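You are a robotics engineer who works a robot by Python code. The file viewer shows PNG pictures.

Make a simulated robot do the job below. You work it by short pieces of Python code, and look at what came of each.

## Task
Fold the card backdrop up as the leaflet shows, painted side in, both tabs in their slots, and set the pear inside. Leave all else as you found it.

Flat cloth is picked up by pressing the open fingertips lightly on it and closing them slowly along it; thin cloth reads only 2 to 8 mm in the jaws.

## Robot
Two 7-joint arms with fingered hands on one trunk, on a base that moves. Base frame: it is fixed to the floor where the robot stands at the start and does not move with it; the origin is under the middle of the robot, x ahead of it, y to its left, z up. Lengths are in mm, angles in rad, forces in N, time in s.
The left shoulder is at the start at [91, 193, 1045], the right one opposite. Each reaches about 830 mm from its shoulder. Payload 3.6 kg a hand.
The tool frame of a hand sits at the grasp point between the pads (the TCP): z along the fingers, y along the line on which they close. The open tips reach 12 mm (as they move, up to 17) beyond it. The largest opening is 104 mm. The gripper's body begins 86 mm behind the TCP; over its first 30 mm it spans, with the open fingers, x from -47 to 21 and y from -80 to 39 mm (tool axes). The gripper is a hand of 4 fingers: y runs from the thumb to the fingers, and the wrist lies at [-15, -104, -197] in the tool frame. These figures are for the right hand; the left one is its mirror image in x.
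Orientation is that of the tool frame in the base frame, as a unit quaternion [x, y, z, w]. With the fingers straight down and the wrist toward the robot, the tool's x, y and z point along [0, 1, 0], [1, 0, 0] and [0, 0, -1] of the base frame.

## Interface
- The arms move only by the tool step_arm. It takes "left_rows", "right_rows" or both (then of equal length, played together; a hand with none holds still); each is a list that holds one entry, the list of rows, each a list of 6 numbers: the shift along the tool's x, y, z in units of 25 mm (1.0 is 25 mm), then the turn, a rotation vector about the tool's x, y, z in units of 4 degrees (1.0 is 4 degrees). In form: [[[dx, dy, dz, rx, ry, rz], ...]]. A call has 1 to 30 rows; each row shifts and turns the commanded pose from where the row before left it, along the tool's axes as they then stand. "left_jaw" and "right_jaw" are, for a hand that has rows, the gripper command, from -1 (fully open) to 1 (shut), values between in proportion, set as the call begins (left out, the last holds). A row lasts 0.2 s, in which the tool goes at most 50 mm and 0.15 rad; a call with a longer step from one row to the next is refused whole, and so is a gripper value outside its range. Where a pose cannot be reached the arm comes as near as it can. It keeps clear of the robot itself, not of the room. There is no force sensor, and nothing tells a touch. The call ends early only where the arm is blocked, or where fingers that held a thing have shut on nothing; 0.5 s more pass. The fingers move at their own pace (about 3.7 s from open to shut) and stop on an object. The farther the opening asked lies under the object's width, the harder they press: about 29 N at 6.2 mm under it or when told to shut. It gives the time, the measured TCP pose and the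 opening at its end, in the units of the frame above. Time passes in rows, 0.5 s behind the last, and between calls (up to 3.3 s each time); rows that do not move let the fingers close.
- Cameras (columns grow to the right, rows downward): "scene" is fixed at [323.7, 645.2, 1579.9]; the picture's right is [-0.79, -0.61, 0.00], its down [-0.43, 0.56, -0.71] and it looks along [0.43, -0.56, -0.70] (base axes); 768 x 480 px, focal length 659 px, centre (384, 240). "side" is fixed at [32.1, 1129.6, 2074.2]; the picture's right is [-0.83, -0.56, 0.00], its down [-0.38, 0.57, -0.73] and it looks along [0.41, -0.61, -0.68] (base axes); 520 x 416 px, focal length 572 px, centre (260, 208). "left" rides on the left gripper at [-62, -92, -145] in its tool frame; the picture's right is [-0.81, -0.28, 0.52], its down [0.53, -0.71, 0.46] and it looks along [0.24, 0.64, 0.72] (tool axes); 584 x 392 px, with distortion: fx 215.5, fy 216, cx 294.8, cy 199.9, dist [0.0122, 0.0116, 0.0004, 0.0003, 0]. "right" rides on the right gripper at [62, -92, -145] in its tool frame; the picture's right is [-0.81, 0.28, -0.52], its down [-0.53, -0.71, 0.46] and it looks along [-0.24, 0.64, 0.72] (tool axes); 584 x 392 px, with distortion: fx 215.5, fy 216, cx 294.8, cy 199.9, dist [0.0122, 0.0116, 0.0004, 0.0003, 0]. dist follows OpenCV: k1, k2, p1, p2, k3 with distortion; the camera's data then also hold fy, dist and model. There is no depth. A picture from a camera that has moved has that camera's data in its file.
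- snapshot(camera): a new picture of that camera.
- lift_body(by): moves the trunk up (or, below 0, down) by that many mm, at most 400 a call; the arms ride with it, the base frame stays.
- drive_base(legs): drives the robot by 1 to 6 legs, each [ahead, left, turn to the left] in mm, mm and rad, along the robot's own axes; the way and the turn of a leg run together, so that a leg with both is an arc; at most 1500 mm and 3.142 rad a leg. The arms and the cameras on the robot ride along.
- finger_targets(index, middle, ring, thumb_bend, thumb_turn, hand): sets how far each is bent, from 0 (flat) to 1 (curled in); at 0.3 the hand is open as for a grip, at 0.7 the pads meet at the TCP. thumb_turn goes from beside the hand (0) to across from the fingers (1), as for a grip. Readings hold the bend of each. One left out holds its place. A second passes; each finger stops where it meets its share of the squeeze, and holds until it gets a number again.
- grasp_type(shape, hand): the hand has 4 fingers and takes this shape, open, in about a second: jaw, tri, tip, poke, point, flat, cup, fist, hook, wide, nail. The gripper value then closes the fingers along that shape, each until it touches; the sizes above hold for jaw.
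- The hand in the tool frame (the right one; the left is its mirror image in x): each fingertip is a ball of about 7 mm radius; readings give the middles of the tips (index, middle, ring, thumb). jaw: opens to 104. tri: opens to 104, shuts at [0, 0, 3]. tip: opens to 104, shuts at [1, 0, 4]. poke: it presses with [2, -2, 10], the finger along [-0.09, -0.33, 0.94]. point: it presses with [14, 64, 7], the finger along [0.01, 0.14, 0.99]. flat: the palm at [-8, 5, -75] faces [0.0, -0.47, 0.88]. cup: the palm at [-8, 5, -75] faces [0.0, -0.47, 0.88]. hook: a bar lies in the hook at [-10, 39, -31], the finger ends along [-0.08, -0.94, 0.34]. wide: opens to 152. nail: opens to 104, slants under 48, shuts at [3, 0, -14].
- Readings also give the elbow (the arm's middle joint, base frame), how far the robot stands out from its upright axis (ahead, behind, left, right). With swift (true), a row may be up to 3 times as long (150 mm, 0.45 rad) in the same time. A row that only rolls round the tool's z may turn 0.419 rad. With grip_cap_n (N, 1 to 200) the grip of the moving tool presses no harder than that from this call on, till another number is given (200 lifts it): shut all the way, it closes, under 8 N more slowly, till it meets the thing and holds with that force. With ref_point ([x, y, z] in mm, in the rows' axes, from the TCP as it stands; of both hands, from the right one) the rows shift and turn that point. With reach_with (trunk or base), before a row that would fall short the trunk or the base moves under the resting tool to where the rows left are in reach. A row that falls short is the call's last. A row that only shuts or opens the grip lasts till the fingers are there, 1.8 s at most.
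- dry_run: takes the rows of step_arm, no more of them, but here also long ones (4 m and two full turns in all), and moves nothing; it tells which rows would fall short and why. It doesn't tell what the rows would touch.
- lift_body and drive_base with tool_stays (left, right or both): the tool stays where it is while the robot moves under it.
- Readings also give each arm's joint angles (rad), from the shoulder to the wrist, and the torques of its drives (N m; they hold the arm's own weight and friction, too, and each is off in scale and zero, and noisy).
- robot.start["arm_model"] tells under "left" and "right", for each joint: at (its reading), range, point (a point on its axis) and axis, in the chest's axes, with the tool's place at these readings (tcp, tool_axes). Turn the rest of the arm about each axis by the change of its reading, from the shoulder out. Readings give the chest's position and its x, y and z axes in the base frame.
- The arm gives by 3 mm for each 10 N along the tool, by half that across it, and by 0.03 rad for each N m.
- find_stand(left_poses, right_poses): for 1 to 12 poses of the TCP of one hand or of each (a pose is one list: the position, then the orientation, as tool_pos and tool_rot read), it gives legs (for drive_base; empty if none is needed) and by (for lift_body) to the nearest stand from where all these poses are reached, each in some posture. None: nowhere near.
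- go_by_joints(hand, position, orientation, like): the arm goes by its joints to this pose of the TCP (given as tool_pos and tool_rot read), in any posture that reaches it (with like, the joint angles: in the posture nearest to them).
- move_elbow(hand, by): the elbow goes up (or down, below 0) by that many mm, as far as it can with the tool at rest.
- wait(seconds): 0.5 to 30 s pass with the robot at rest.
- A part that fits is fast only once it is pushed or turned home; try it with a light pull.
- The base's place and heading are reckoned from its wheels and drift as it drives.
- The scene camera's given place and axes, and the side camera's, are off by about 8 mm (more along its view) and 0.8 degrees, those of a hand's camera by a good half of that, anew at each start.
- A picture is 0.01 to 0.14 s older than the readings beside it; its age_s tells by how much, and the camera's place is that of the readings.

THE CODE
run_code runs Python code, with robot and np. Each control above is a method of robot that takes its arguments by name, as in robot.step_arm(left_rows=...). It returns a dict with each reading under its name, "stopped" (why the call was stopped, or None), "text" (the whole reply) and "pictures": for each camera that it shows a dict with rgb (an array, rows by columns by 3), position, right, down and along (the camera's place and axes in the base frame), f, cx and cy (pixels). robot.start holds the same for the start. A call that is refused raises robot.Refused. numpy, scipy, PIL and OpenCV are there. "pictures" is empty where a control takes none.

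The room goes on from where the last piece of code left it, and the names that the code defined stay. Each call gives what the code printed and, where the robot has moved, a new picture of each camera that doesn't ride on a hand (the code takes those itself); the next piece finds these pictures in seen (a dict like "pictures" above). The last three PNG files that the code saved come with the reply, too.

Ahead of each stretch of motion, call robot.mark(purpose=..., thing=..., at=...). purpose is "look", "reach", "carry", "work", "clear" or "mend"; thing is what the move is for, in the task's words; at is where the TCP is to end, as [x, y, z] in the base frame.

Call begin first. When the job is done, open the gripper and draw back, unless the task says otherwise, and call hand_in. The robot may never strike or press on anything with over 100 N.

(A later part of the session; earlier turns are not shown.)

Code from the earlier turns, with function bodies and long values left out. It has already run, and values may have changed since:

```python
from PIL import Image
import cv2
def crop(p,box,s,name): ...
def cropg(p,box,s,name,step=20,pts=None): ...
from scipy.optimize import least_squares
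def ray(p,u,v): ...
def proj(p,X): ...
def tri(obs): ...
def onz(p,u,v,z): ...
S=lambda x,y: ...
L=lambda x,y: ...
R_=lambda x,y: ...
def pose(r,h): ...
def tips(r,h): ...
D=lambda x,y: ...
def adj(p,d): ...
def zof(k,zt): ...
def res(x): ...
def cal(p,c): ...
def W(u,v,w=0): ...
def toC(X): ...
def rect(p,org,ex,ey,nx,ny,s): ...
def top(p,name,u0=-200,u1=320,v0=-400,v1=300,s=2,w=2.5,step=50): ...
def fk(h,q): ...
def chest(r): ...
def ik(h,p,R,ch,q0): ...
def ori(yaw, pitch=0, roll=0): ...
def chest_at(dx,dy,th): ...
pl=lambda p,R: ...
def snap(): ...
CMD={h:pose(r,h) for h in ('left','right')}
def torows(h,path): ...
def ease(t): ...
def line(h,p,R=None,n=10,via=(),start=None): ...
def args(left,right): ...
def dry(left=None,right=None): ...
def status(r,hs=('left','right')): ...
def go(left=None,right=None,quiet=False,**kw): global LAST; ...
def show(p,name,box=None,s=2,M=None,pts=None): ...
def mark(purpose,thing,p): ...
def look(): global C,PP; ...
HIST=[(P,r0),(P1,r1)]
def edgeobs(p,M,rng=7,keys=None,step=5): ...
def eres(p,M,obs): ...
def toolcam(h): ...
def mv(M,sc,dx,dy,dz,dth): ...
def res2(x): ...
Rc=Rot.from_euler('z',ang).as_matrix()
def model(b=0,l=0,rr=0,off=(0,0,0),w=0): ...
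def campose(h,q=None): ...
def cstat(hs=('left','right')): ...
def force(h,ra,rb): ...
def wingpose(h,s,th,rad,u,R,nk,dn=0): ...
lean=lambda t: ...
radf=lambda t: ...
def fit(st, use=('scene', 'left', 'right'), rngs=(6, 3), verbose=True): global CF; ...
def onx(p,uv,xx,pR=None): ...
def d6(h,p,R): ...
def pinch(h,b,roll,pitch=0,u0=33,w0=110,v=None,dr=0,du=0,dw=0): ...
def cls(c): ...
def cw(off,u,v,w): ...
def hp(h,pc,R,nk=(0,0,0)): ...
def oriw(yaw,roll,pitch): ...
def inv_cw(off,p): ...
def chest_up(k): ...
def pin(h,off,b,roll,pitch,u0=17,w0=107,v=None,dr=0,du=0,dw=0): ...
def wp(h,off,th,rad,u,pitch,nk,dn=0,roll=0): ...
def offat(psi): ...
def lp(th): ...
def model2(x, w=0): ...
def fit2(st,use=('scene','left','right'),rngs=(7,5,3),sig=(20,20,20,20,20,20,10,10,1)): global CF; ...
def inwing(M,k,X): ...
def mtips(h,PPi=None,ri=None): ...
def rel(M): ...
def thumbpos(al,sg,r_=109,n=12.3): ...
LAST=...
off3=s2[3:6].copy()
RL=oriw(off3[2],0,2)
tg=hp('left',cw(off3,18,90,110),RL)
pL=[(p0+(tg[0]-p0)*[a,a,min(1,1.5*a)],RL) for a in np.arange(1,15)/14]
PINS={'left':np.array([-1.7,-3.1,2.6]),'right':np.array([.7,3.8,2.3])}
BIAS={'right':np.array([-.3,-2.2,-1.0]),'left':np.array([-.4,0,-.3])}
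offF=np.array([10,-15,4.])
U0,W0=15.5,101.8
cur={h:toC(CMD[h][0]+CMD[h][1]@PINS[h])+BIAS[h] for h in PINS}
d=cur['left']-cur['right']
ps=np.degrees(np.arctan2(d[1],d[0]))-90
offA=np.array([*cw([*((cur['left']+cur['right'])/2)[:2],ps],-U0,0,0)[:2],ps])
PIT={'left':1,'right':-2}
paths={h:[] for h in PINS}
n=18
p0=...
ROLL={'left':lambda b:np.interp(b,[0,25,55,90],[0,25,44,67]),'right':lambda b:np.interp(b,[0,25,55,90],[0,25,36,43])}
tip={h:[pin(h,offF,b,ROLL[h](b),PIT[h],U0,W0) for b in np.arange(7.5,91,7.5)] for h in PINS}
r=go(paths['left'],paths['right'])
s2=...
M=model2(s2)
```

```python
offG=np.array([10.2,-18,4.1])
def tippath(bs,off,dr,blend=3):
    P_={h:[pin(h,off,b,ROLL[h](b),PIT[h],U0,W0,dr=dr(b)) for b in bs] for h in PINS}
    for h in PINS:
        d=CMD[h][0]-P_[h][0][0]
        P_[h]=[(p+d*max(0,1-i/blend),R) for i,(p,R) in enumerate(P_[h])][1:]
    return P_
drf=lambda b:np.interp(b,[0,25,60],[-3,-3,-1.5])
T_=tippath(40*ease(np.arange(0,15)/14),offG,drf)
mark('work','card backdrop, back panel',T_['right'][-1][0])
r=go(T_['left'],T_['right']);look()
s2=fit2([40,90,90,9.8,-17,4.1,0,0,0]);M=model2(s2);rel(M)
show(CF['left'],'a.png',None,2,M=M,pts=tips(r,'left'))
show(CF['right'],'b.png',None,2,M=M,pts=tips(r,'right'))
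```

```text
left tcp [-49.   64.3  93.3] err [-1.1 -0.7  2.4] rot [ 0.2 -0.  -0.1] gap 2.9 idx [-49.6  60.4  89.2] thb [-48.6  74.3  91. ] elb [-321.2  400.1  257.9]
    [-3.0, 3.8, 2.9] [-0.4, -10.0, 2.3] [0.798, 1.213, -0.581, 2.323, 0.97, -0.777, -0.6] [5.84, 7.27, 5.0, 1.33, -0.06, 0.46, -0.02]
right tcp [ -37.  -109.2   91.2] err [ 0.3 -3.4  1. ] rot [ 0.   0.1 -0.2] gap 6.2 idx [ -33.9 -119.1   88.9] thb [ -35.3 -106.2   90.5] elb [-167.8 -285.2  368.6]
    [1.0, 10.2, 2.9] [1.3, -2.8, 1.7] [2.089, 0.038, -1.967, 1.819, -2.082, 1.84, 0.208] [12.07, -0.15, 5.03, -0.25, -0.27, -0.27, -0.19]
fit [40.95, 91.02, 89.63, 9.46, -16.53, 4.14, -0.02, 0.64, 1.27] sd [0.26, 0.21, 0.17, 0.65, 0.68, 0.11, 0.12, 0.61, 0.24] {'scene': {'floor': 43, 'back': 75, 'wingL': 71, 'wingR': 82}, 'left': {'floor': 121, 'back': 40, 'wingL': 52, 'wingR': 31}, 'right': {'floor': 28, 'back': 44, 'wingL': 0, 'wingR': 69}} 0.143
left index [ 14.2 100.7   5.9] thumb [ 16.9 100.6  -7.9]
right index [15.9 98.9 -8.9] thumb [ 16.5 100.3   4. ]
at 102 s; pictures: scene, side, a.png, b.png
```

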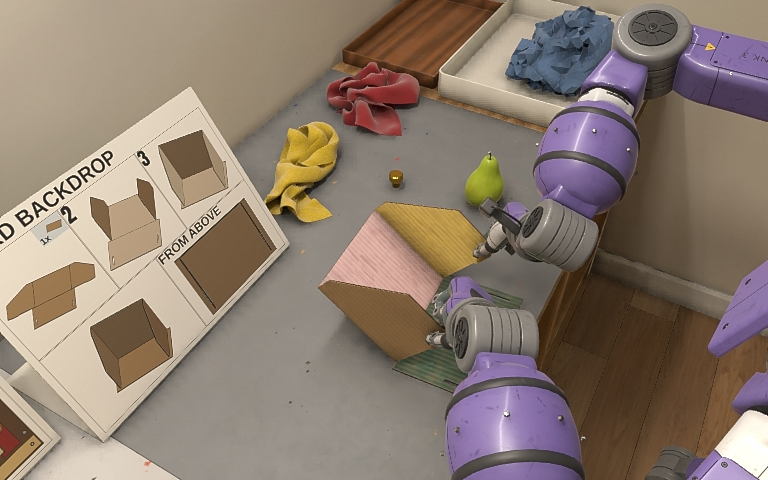

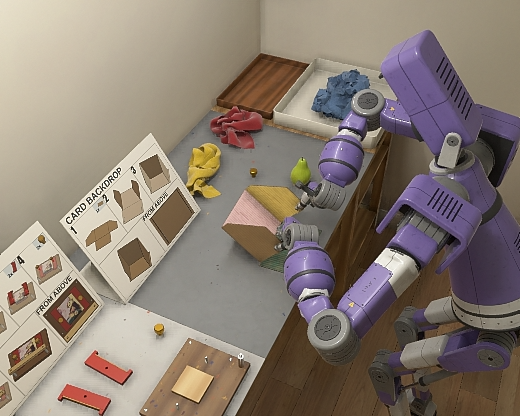

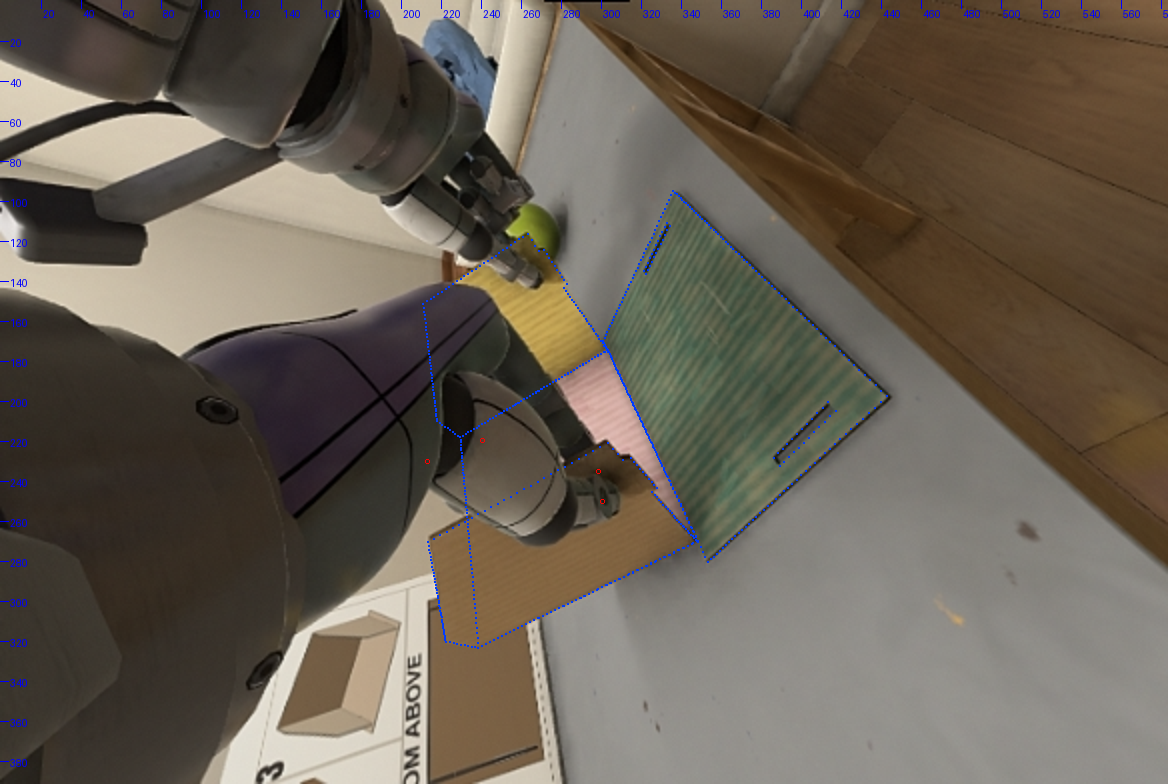

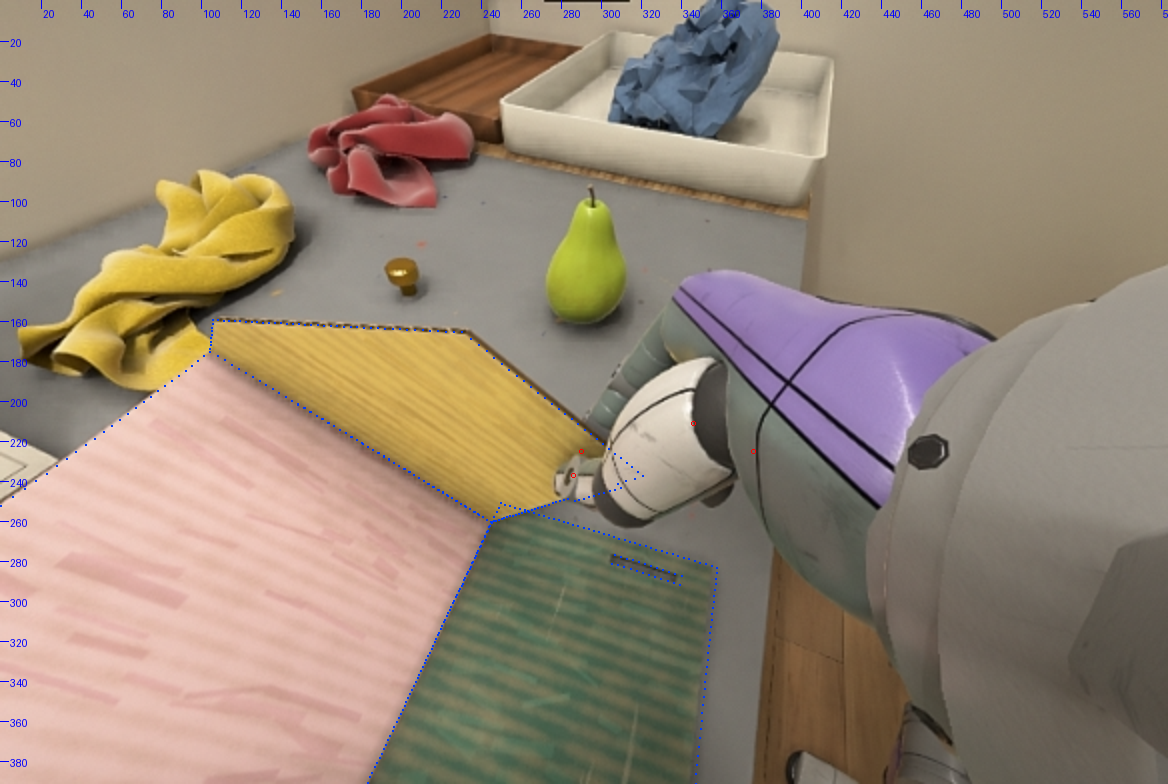

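```python
offG=np.array([10,-17.1,4.1])
T_=tippath(40+(85.5-40)*ease(np.arange(0,17)/16),offG,drf)
mark('work','card backdrop, tabs to the slots',T_['right'][-1][0])
r=go(T_['left'],T_['right']);look()
s2=fit2([85,90,90,9.5,-16.5,4.1,0,0,0]);M=model2(s2);rel(M)
def zoom(c,X,name,rad=40,s=12,M=None):
    q=proj(CF[c],X)[0].round().astype(int);show(CF[c],name,(q[0]-rad,q[1]-int(rad*.75),q[0]+rad,q[1]+int(rad*.75)),s,M=M)
sL=np.mean(M['slotL'],0);sR=np.mean(M['slotR'],0)
zoom('left',sL,'a.png',50);zoom('right',sR,'b.png',50);zoom('scene',sL,'c.png',40,14)
```

```text
left tcp [-95.8  63.5  27.1] err [ 0.2  1.  -0.5] rot [-0.1 -0.  -0.1] gap 3.0 idx [-94.3  59.7  23.1] thb [-94.8  72.3  24.9] elb [-457.1  374.4  184.3]
    [-3.0, 3.8, 2.9] [-1.2, -8.8, 2.3] [0.009, 0.927, -0.34, 2.339, -0.279, -0.358, -0.389] [1.39, 4.88, 3.29, 4.23, -0.11, 0.54, 0.01]
right tcp [ -84.8 -110.    26.2] err [-0.5 -1.8 -0.8] rot [-0.1  0.4 -0.2] gap 6.2 idx [ -81.2 -119.8   24.4] thb [ -83.7 -106.8   25.7] elb [-174.2 -270.5  305.4]
    [1.0, 10.2, 2.9] [0.6, -3.0, 1.3] [1.901, -0.021, -2.145, 1.908, -2.34, 1.934, 0.55] [11.96, -1.64, 5.4, 0.94, -0.37, 0.45, -0.1]
fit [86.85, 90.57, 89.94, 11.28, -17.84, 3.45, 0.05, -0.1, 0.53] sd [0.18, 0.29, 0.19, 0.61, 0.7, 0.13, 0.12, 0.67, 0.17] {'scene': {'floor': 38, 'back': 0, 'wingL': 75, 'wingR': 57}, 'left': {'floor': 105, 'back': 0, 'wingL': 63, 'wingR': 19}, 'right': {'floor': 14, 'back': 0, 'wingL': 0, 'wingR': 75}} 0.145
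left index [ 14.7 102.6   5.6] thumb [ 16.4 102.2  -7.1]
right index [16.  99.  -7.1] thumb [ 17.2 100.8   6. ]
at 105 s; pictures: scene, side, a.png, b.png, c.png
```

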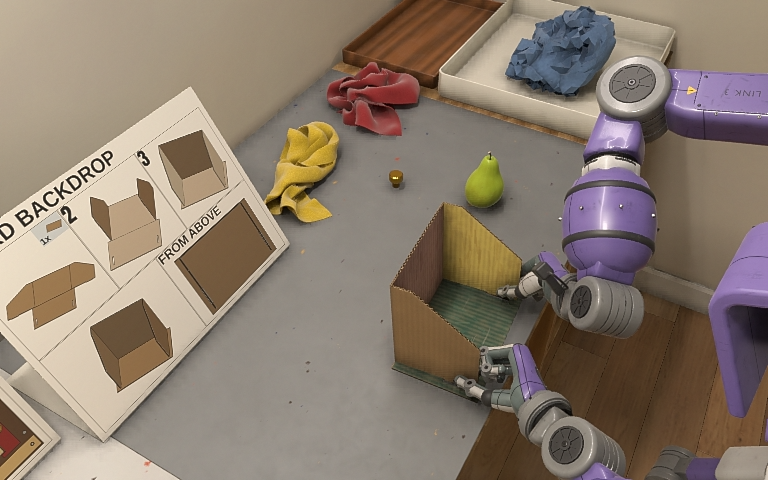

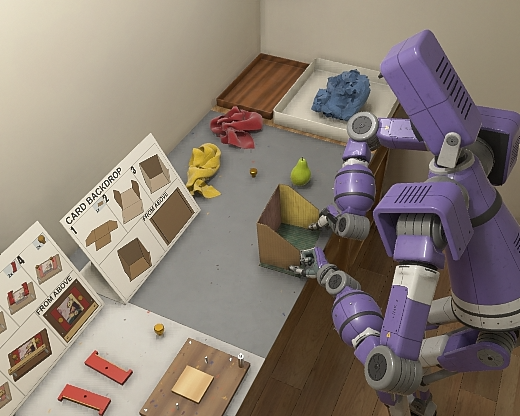

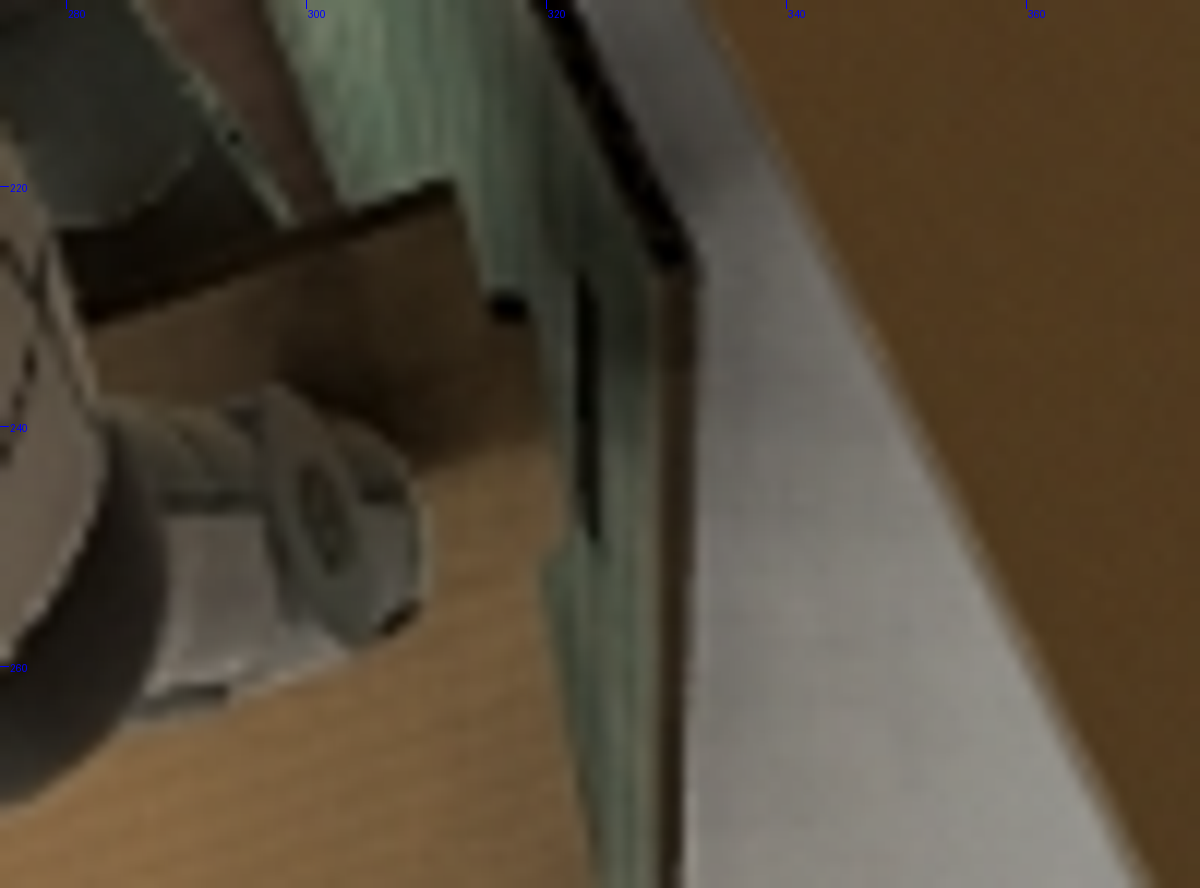

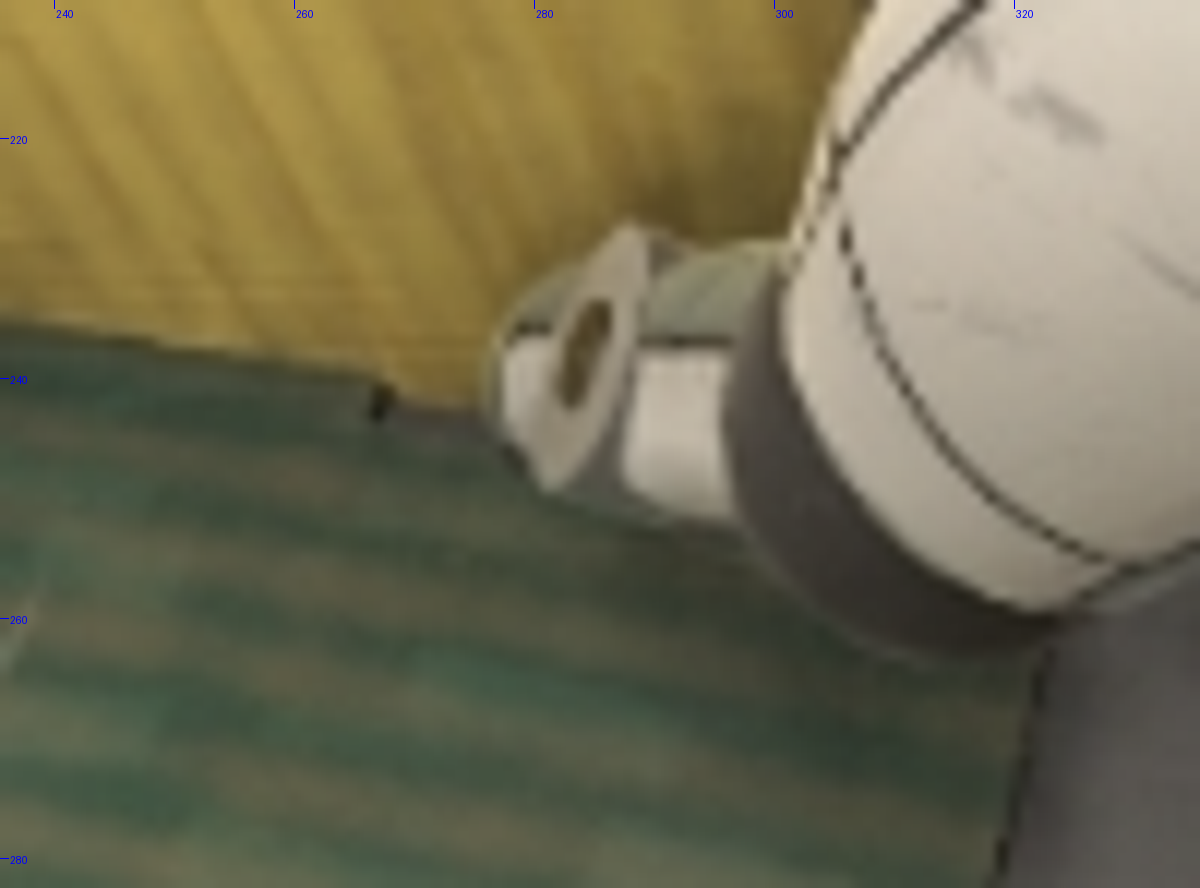

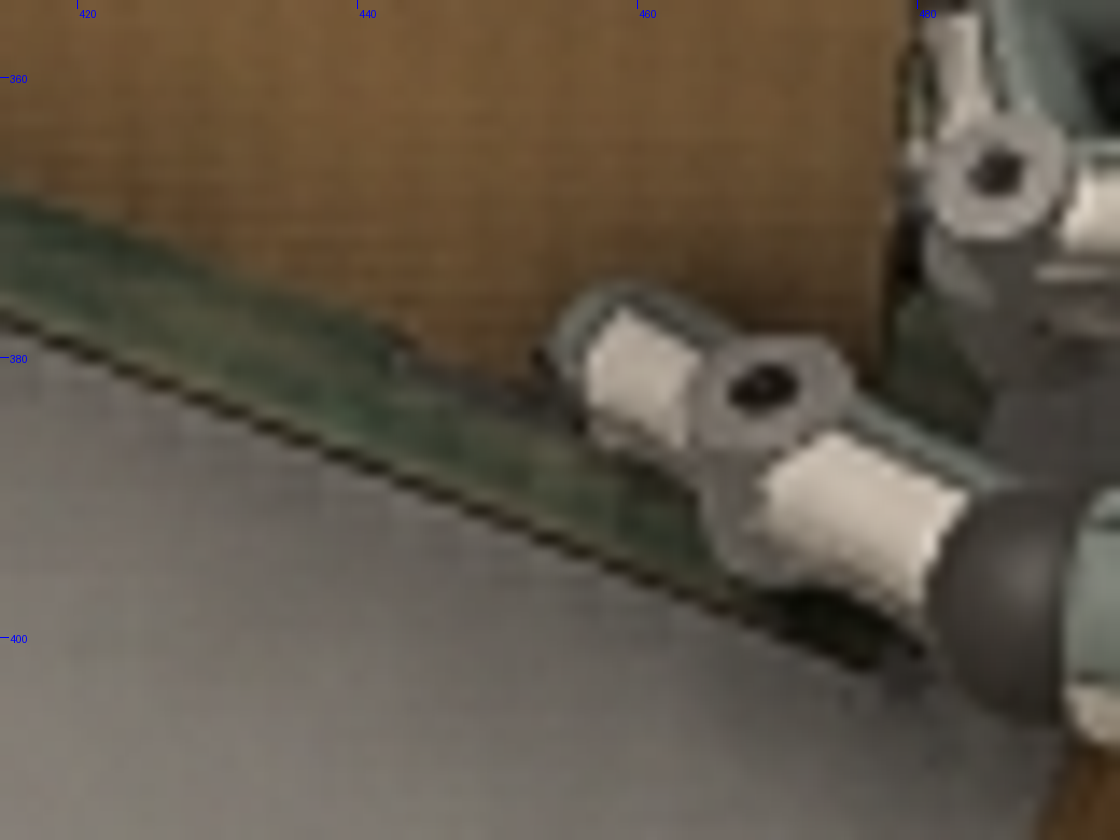

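```python
rb=LAST
dn=Rc@np.array([-1,0,-9.5])
mark('work','card backdrop, both tabs into their slots',CMD['right'][0]+dn)
r=go(line('left',CMD['left'][0]+dn,None,8),line('right',CMD['right'][0]+dn,None,8));look()
print([force(h,rb,r) for h in PINS])
s2[0]=90;s2=fit2(s2);M=model2(s2);rel(M)
zoom('left',sL,'a.png',50);zoom('right',sR,'b.png',50);zoom('left',sR,'c.png',40,14)
```

```text
left tcp [-97.3  61.9  20.6] err [-0.3 -0.6  2.5] rot [-0.2 -0.3 -0.1] gap 3.6 idx [-95.6  59.   17.9] thb [-95.8  71.7  20.3] elb [-458.9  372.6  182.5]
    [-1.8, 2.9, 2.6] [0.7, -9.7, 1.9] [0.002, 0.904, -0.344, 2.314, -0.298, -0.335, -0.396] [1.72, 5.48, 2.99, 3.34, 0.23, 0.33, 0.23]
right tcp [ -85.  -109.2   19.1] err [ 0.3 -1.1  1.6] rot [-0.  -0.1 -0.3] gap 6.2 idx [ -81.4 -119.1   17.3] thb [ -81.9 -105.8   18.1] elb [-174.9 -265.9  300.2]
    [1.0, 10.2, 2.9] [1.8, -3.1, 3.0] [1.885, -0.028, -2.161, 1.892, -2.356, 1.929, 0.56] [10.83, -1.23, 4.23, 0.97, 0.01, -0.07, -0.26]
[array([-2.1,  0.8,  2.2]), array([-0.1,  0.9,  3.7])]
fit [90.44, 89.84, 90.14, 11.43, -17.13, 3.63, 0.28, -0.67, 0.58] sd [0.21, 0.39, 0.22, 0.62, 0.71, 0.15, 0.13, 0.68, 0.19] {'scene': {'floor': 36, 'back': 0, 'wingL': 66, 'wingR': 48}, 'left': {'floor': 86, 'back': 0, 'wingL': 60, 'wingR': 17}, 'right': {'floor': 14, 'back': 0, 'wingL': 0, 'wingR': 50}} 0.144
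left index [ 15.6 102.4   6.7] thumb [ 18.  101.9  -5.9]
right index [15.5 99.  -7.1] thumb [16.2 98.7  6.2]
at 107 s; pictures: scene, side, a.png, b.png, c.png
```

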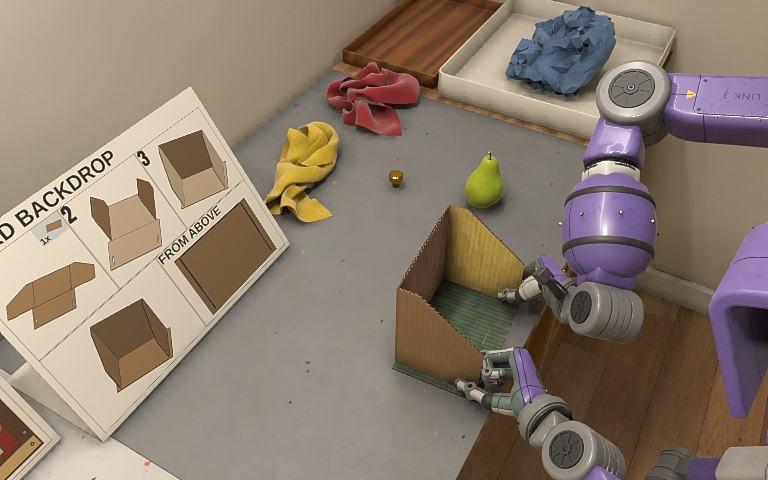

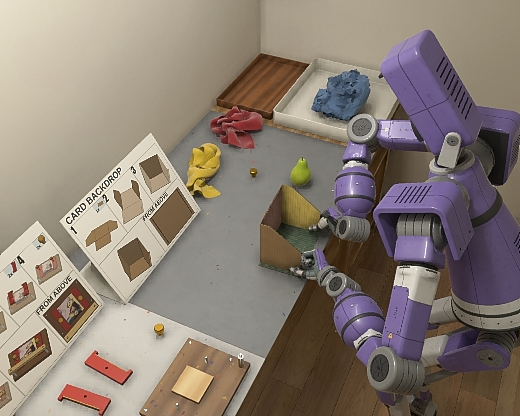

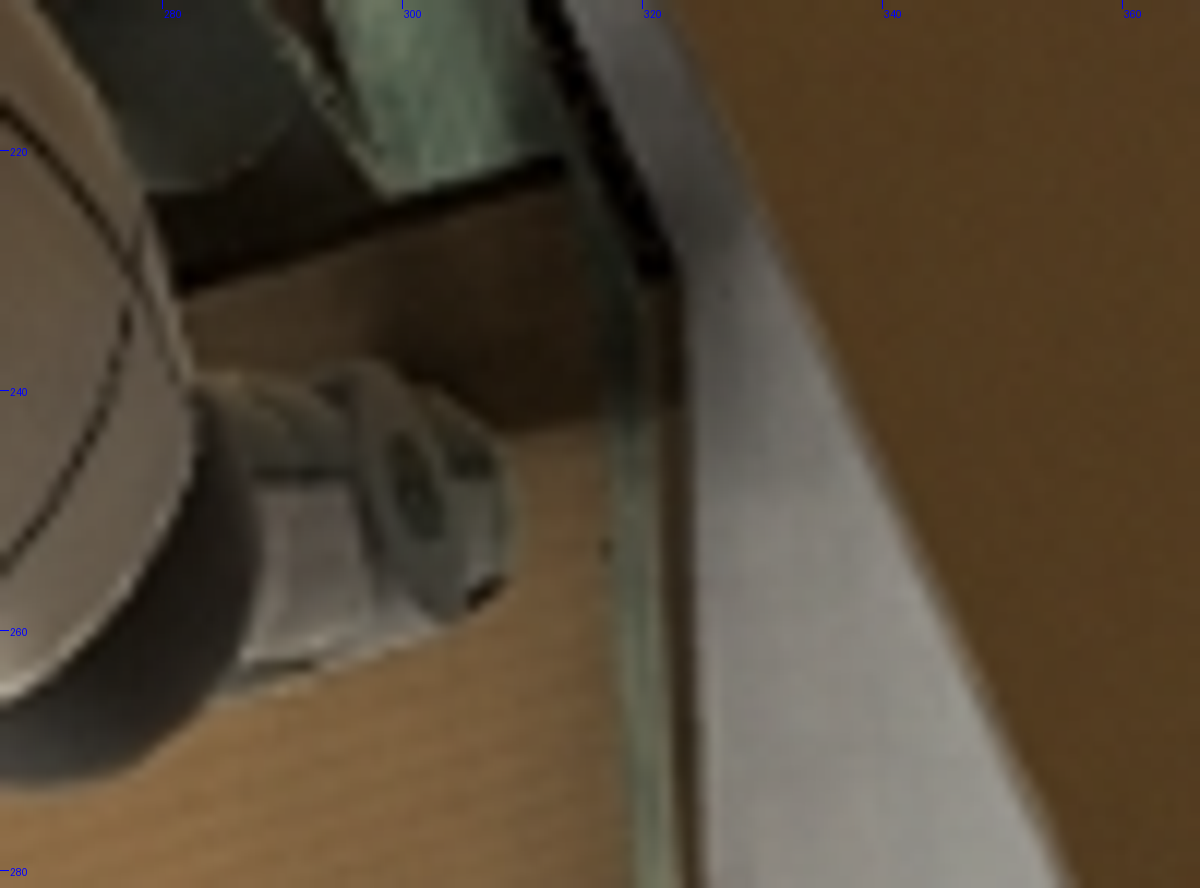

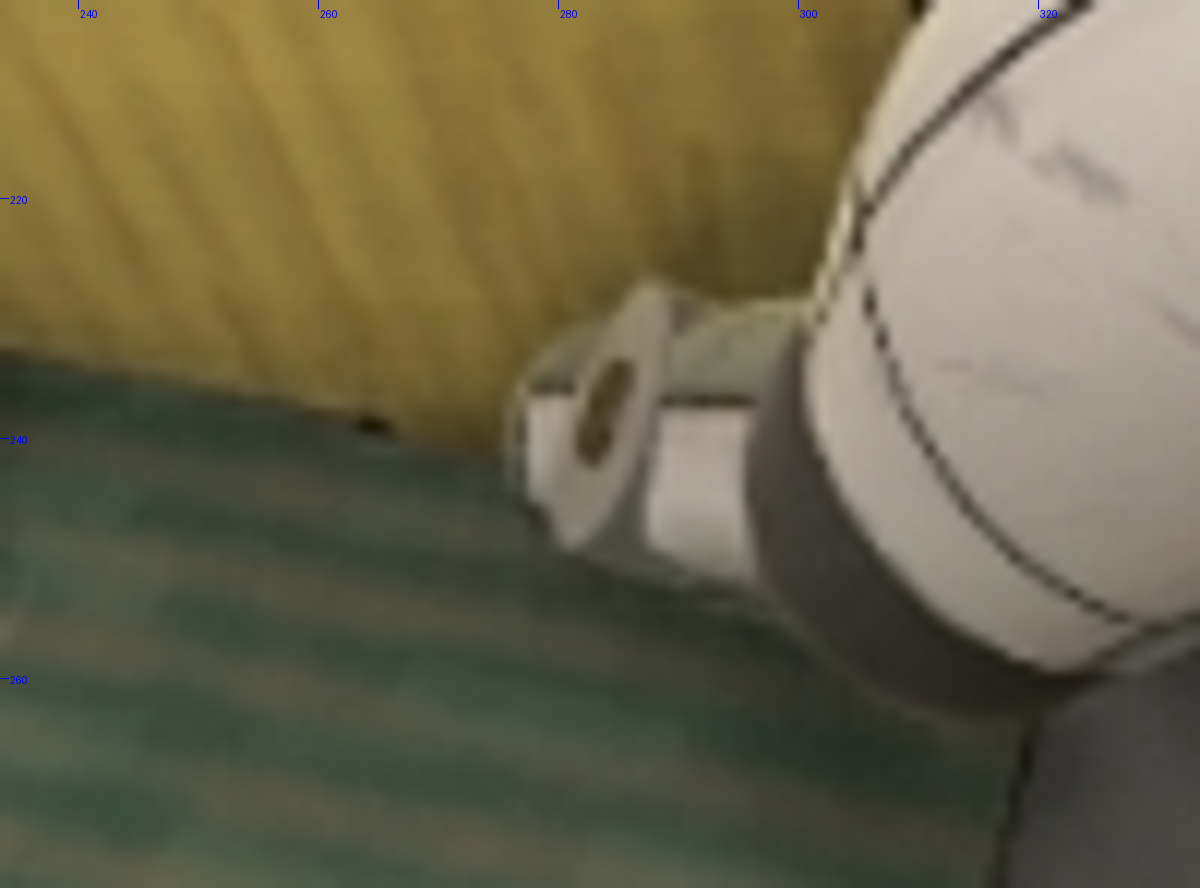

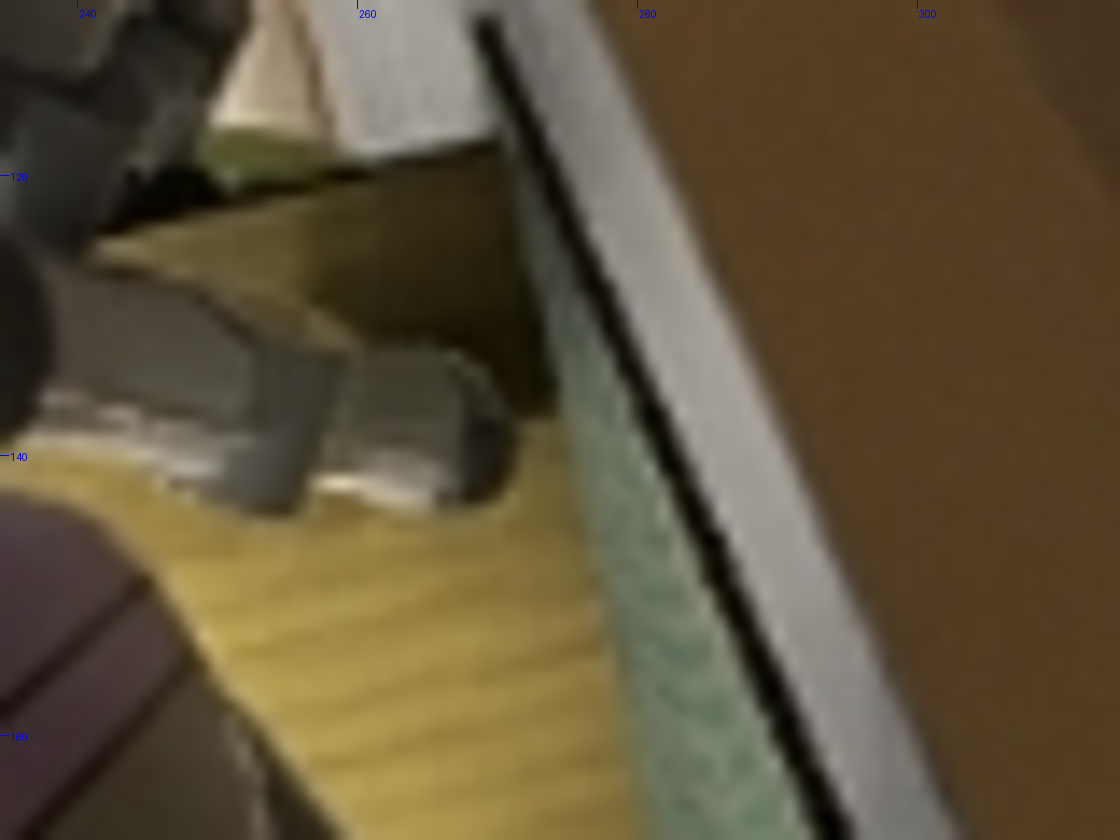

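```python
SEAT={h:CMD[h] for h in PINS};rs=LAST
up=Rc@np.array([.5,0,8.5])
mark('work','card backdrop, light pull on the tabs',CMD['right'][0]+up)
r=go(line('left',CMD['left'][0]+up,None,6),line('right',CMD['right'][0]+up,None,6));look()
s3=fit2([88,90,90,*s2[3:6],0,0,1.5],sig=(20,20,20,20,20,20,10,10,10));M=model2(s3);rel(M)
zoom('left',sL,'a.png',50);zoom('right',sR,'b.png',50);zoom('left',sR,'c.png',40,14)
```

```text
left tcp [-97.   62.9  27.8] err [-0.5  0.5  1.2] rot [-0.2 -0.  -0. ] gap 3.5 idx [-95.3  60.1  25.1] thb [-95.5  72.7  27.5] elb [-457.4  376.2  183.8]
    [-1.8, 2.9, 2.6] [0.7, -9.7, 1.9] [0.007, 0.925, -0.34, 2.337, -0.281, -0.358, -0.389] [2.82, 5.79, 3.5, 5.3, -0.16, 0.55, -0.05]
right tcp [ -85.  -110.7   26.5] err [-0.2 -2.6  0.5] rot [-0.   0.2 -0.3] gap 6.2 idx [ -81.4 -120.6   24.7] thb [ -83.9 -107.8   24.9] elb [-176.1 -270.2  306. ]
    [1.0, 10.2, 2.9] [-0.1, -2.8, 2.1] [1.899, -0.023, -2.147, 1.908, -2.342, 1.936, 0.553] [12.95, -1.3, 4.73, 1.33, -0.31, 0.61, -0.08]
fit [90.47, 90.4, 90.12, 10.83, -17.63, 3.4, 0.05, -0.34, 3.84] sd [0.19, 0.32, 0.19, 0.61, 0.7, 0.14, 0.12, 0.68, 0.18] {'scene': {'floor': 38, 'back': 0, 'wingL': 69, 'wingR': 61}, 'left': {'floor': 81, 'back': 0, 'wingL': 60, 'wingR': 23}, 'right': {'floor': 14, 'back': 0, 'wingL': 0, 'wingR': 75}} 0.112
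left index [ 16.7 102.6   5. ] thumb [ 19.2 102.2  -7.7]
right index [16.7 99.2 -7.8] thumb [ 16.7 101.    5.2]
at 109 s; pictures: scene, side, a.png, b.png, c.png
```

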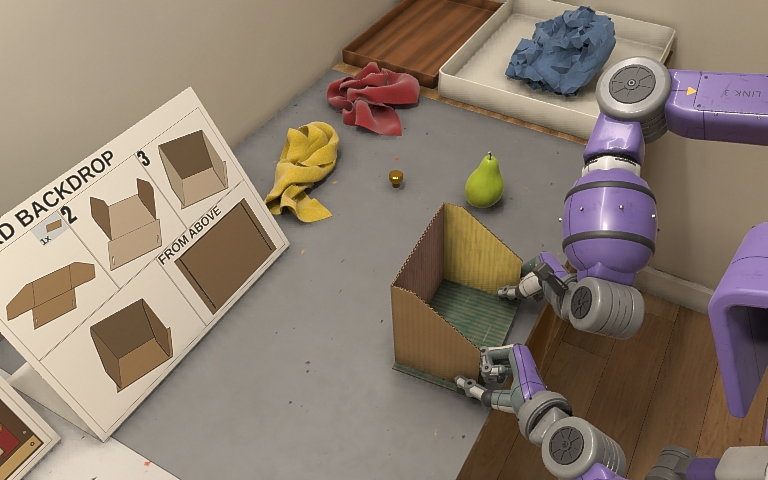

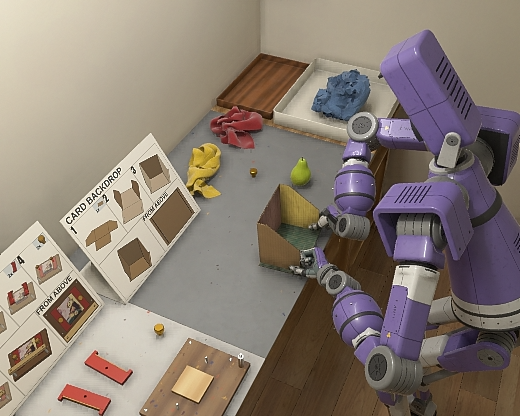

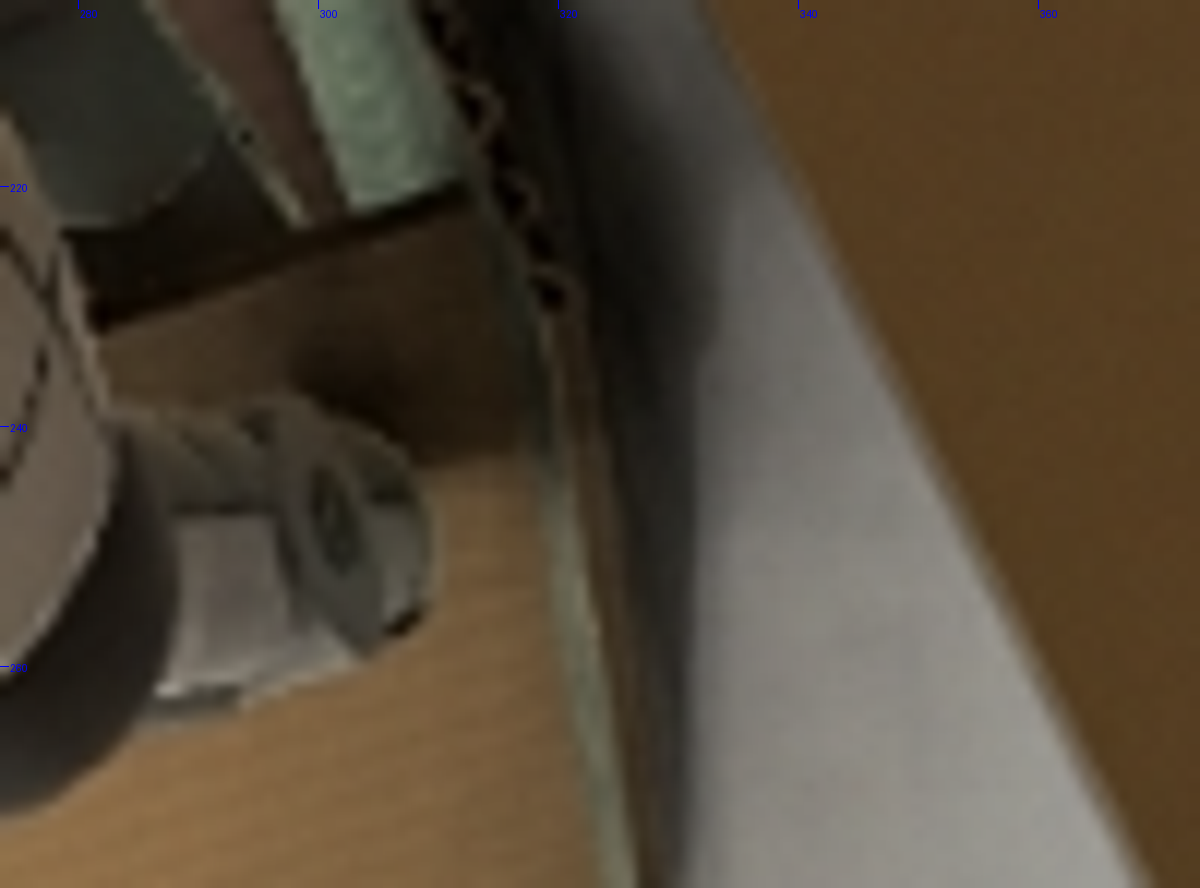

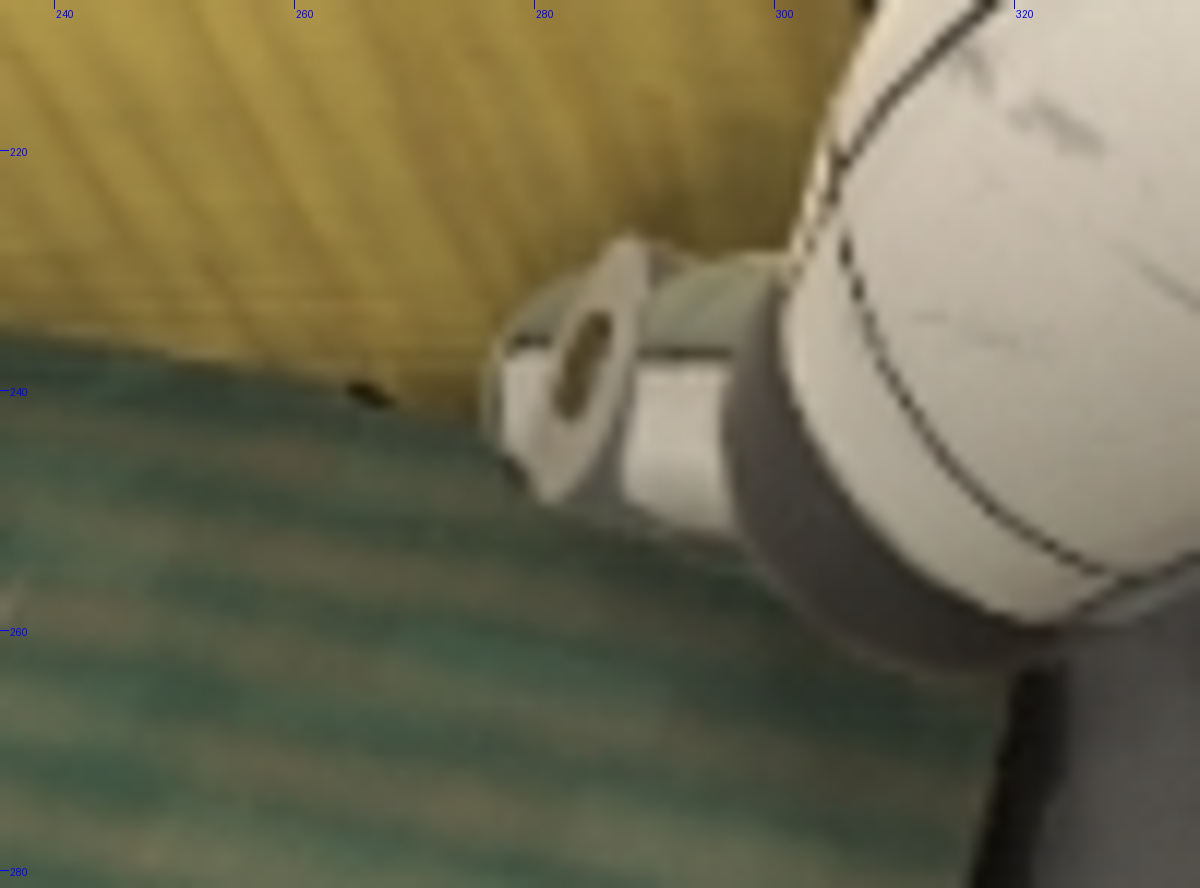

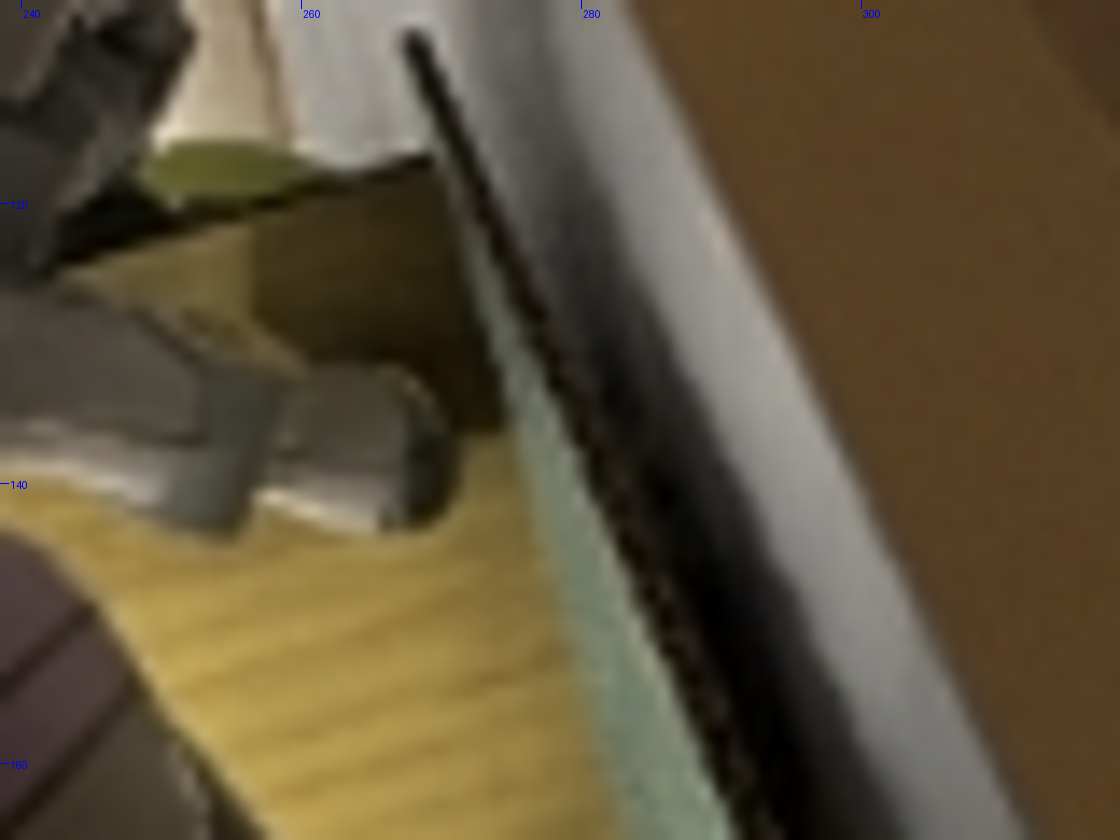

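```python
dn=Rc@np.array([-.5,0,-8])
mark('carry','card backdrop',CMD['right'][0]+dn)
r=go(line('left',CMD['left'][0]+dn,None,5),line('right',CMD['right'][0]+dn,None,5));look()
s2=fit2(s2);M=model2(s2);offB=s2[3:6].copy()
# the pear from its outlines in several views
def pearmask(p):
    hsv=cv2.cvtColor(np.asarray(p['rgb']).astype(np.uint8),cv2.COLOR_RGB2HSV)
    m=((hsv[...,0]>28)&(hsv[...,0]<48)&(hsv[...,1]>110)&(hsv[...,2]>25)).astype(np.uint8)
    n,lab=cv2.connectedComponents(m);q=proj(p,W(38,-316,35))[0].astype(int)
    return (lab==lab[q[1],q[0]]).astype(np.uint8)
VW=[cal(HIST[0][0]['scene'],'scene'),cal(HIST[1][0]['right'],'right'),cal(HIST[8][0]['right'],'right'),cal(HIST[-5][0]['right'],'right'),C['right']]
def ext(p):
    c=max(cv2.findContours(pearmask(p),cv2.RETR_EXTERNAL,cv2.CHAIN_APPROX_NONE)[0],key=len)[:,0]+.5
    d=np.array([ray(p,*q)[1] for q in c])@Rc;az=np.arctan2(d[:,1],d[:,0]);return toC(p['position']),az.min()-.5/p['f'],az.max()+.5/p['f']
E=[ext(p) for p in VW]
def f(x):
    out=[]
    for o,a,b in E:
        d=x[:2]-o[:2];out+=[-d[0]*np.sin(a)+d[1]*np.cos(a)-x[2],d[0]*np.sin(b)-d[1]*np.cos(b)-x[2]]
    return out
sp=least_squares(f,[38,-316,33],loss='soft_l1');print(sp.x,sp.fun);PEAR=sp.x
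p=VW[3];o=toC(p['position']);d=PEAR[:2]-o[:2];d/=np.linalg.norm(d);ex=Rc@np.array([d[1],-d[0],0])
Image.fromarray(rect(p,W(*PEAR[:2],130)-60*ex,ex,np.array([0,0,-1.]),120,160,5)).save('a.png')
```

```text
left tcp [-97.5  63.   19.8] err [-0.5  0.6  1.2] rot [-0.2 -0.3 -0.1] gap 3.6 idx [-95.8  60.2  17.1] thb [-96.6  73.6  19.6] elb [-460.8  370.6  177.6]
    [-1.8, 2.9, 2.6] [0.6, -10.5, 1.4] [0.005, 0.904, -0.346, 2.313, -0.298, -0.335, -0.396] [1.08, 4.86, 1.96, 3.74, 0.26, 0.52, 0.2]
right tcp [ -84.1 -109.9   18.3] err [ 1.1 -1.7  0.3] rot [-0.2  0.  -0.4] gap 5.0 idx [ -80.6 -119.7   16.6] thb [ -82.6 -107.    17.1] elb [-173.4 -266.7  299.9]
    [1.0, 10.2, 2.9] [0.5, -2.7, 2.1] [1.885, -0.03, -2.161, 1.89, -2.354, 1.927, 0.559] [10.98, -1.67, 4.88, 0.71, -0.25, -0.2, -0.22]
fit [90.36, 89.75, 90.02, 12.12, -17.19, 3.51, 0.31, -0.58, 0.49] sd [0.2, 0.33, 0.21, 0.62, 0.71, 0.15, 0.12, 0.68, 0.19] {'scene': {'floor': 41, 'back': 0, 'wingL': 64, 'wingR': 50}, 'left': {'floor': 83, 'back': 0, 'wingL': 57, 'wingR': 14}, 'right': {'floor': 15, 'back': 0, 'wingL': 0, 'wingR': 57}} 0.139
[  37.6 -315.6   32.7] [ 1.  -0.2 -1.  -0.2 -2.1 -0.   0.7 -0.3  0.1  1.3]
at 110 s; pictures: scene, side, a.png
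```

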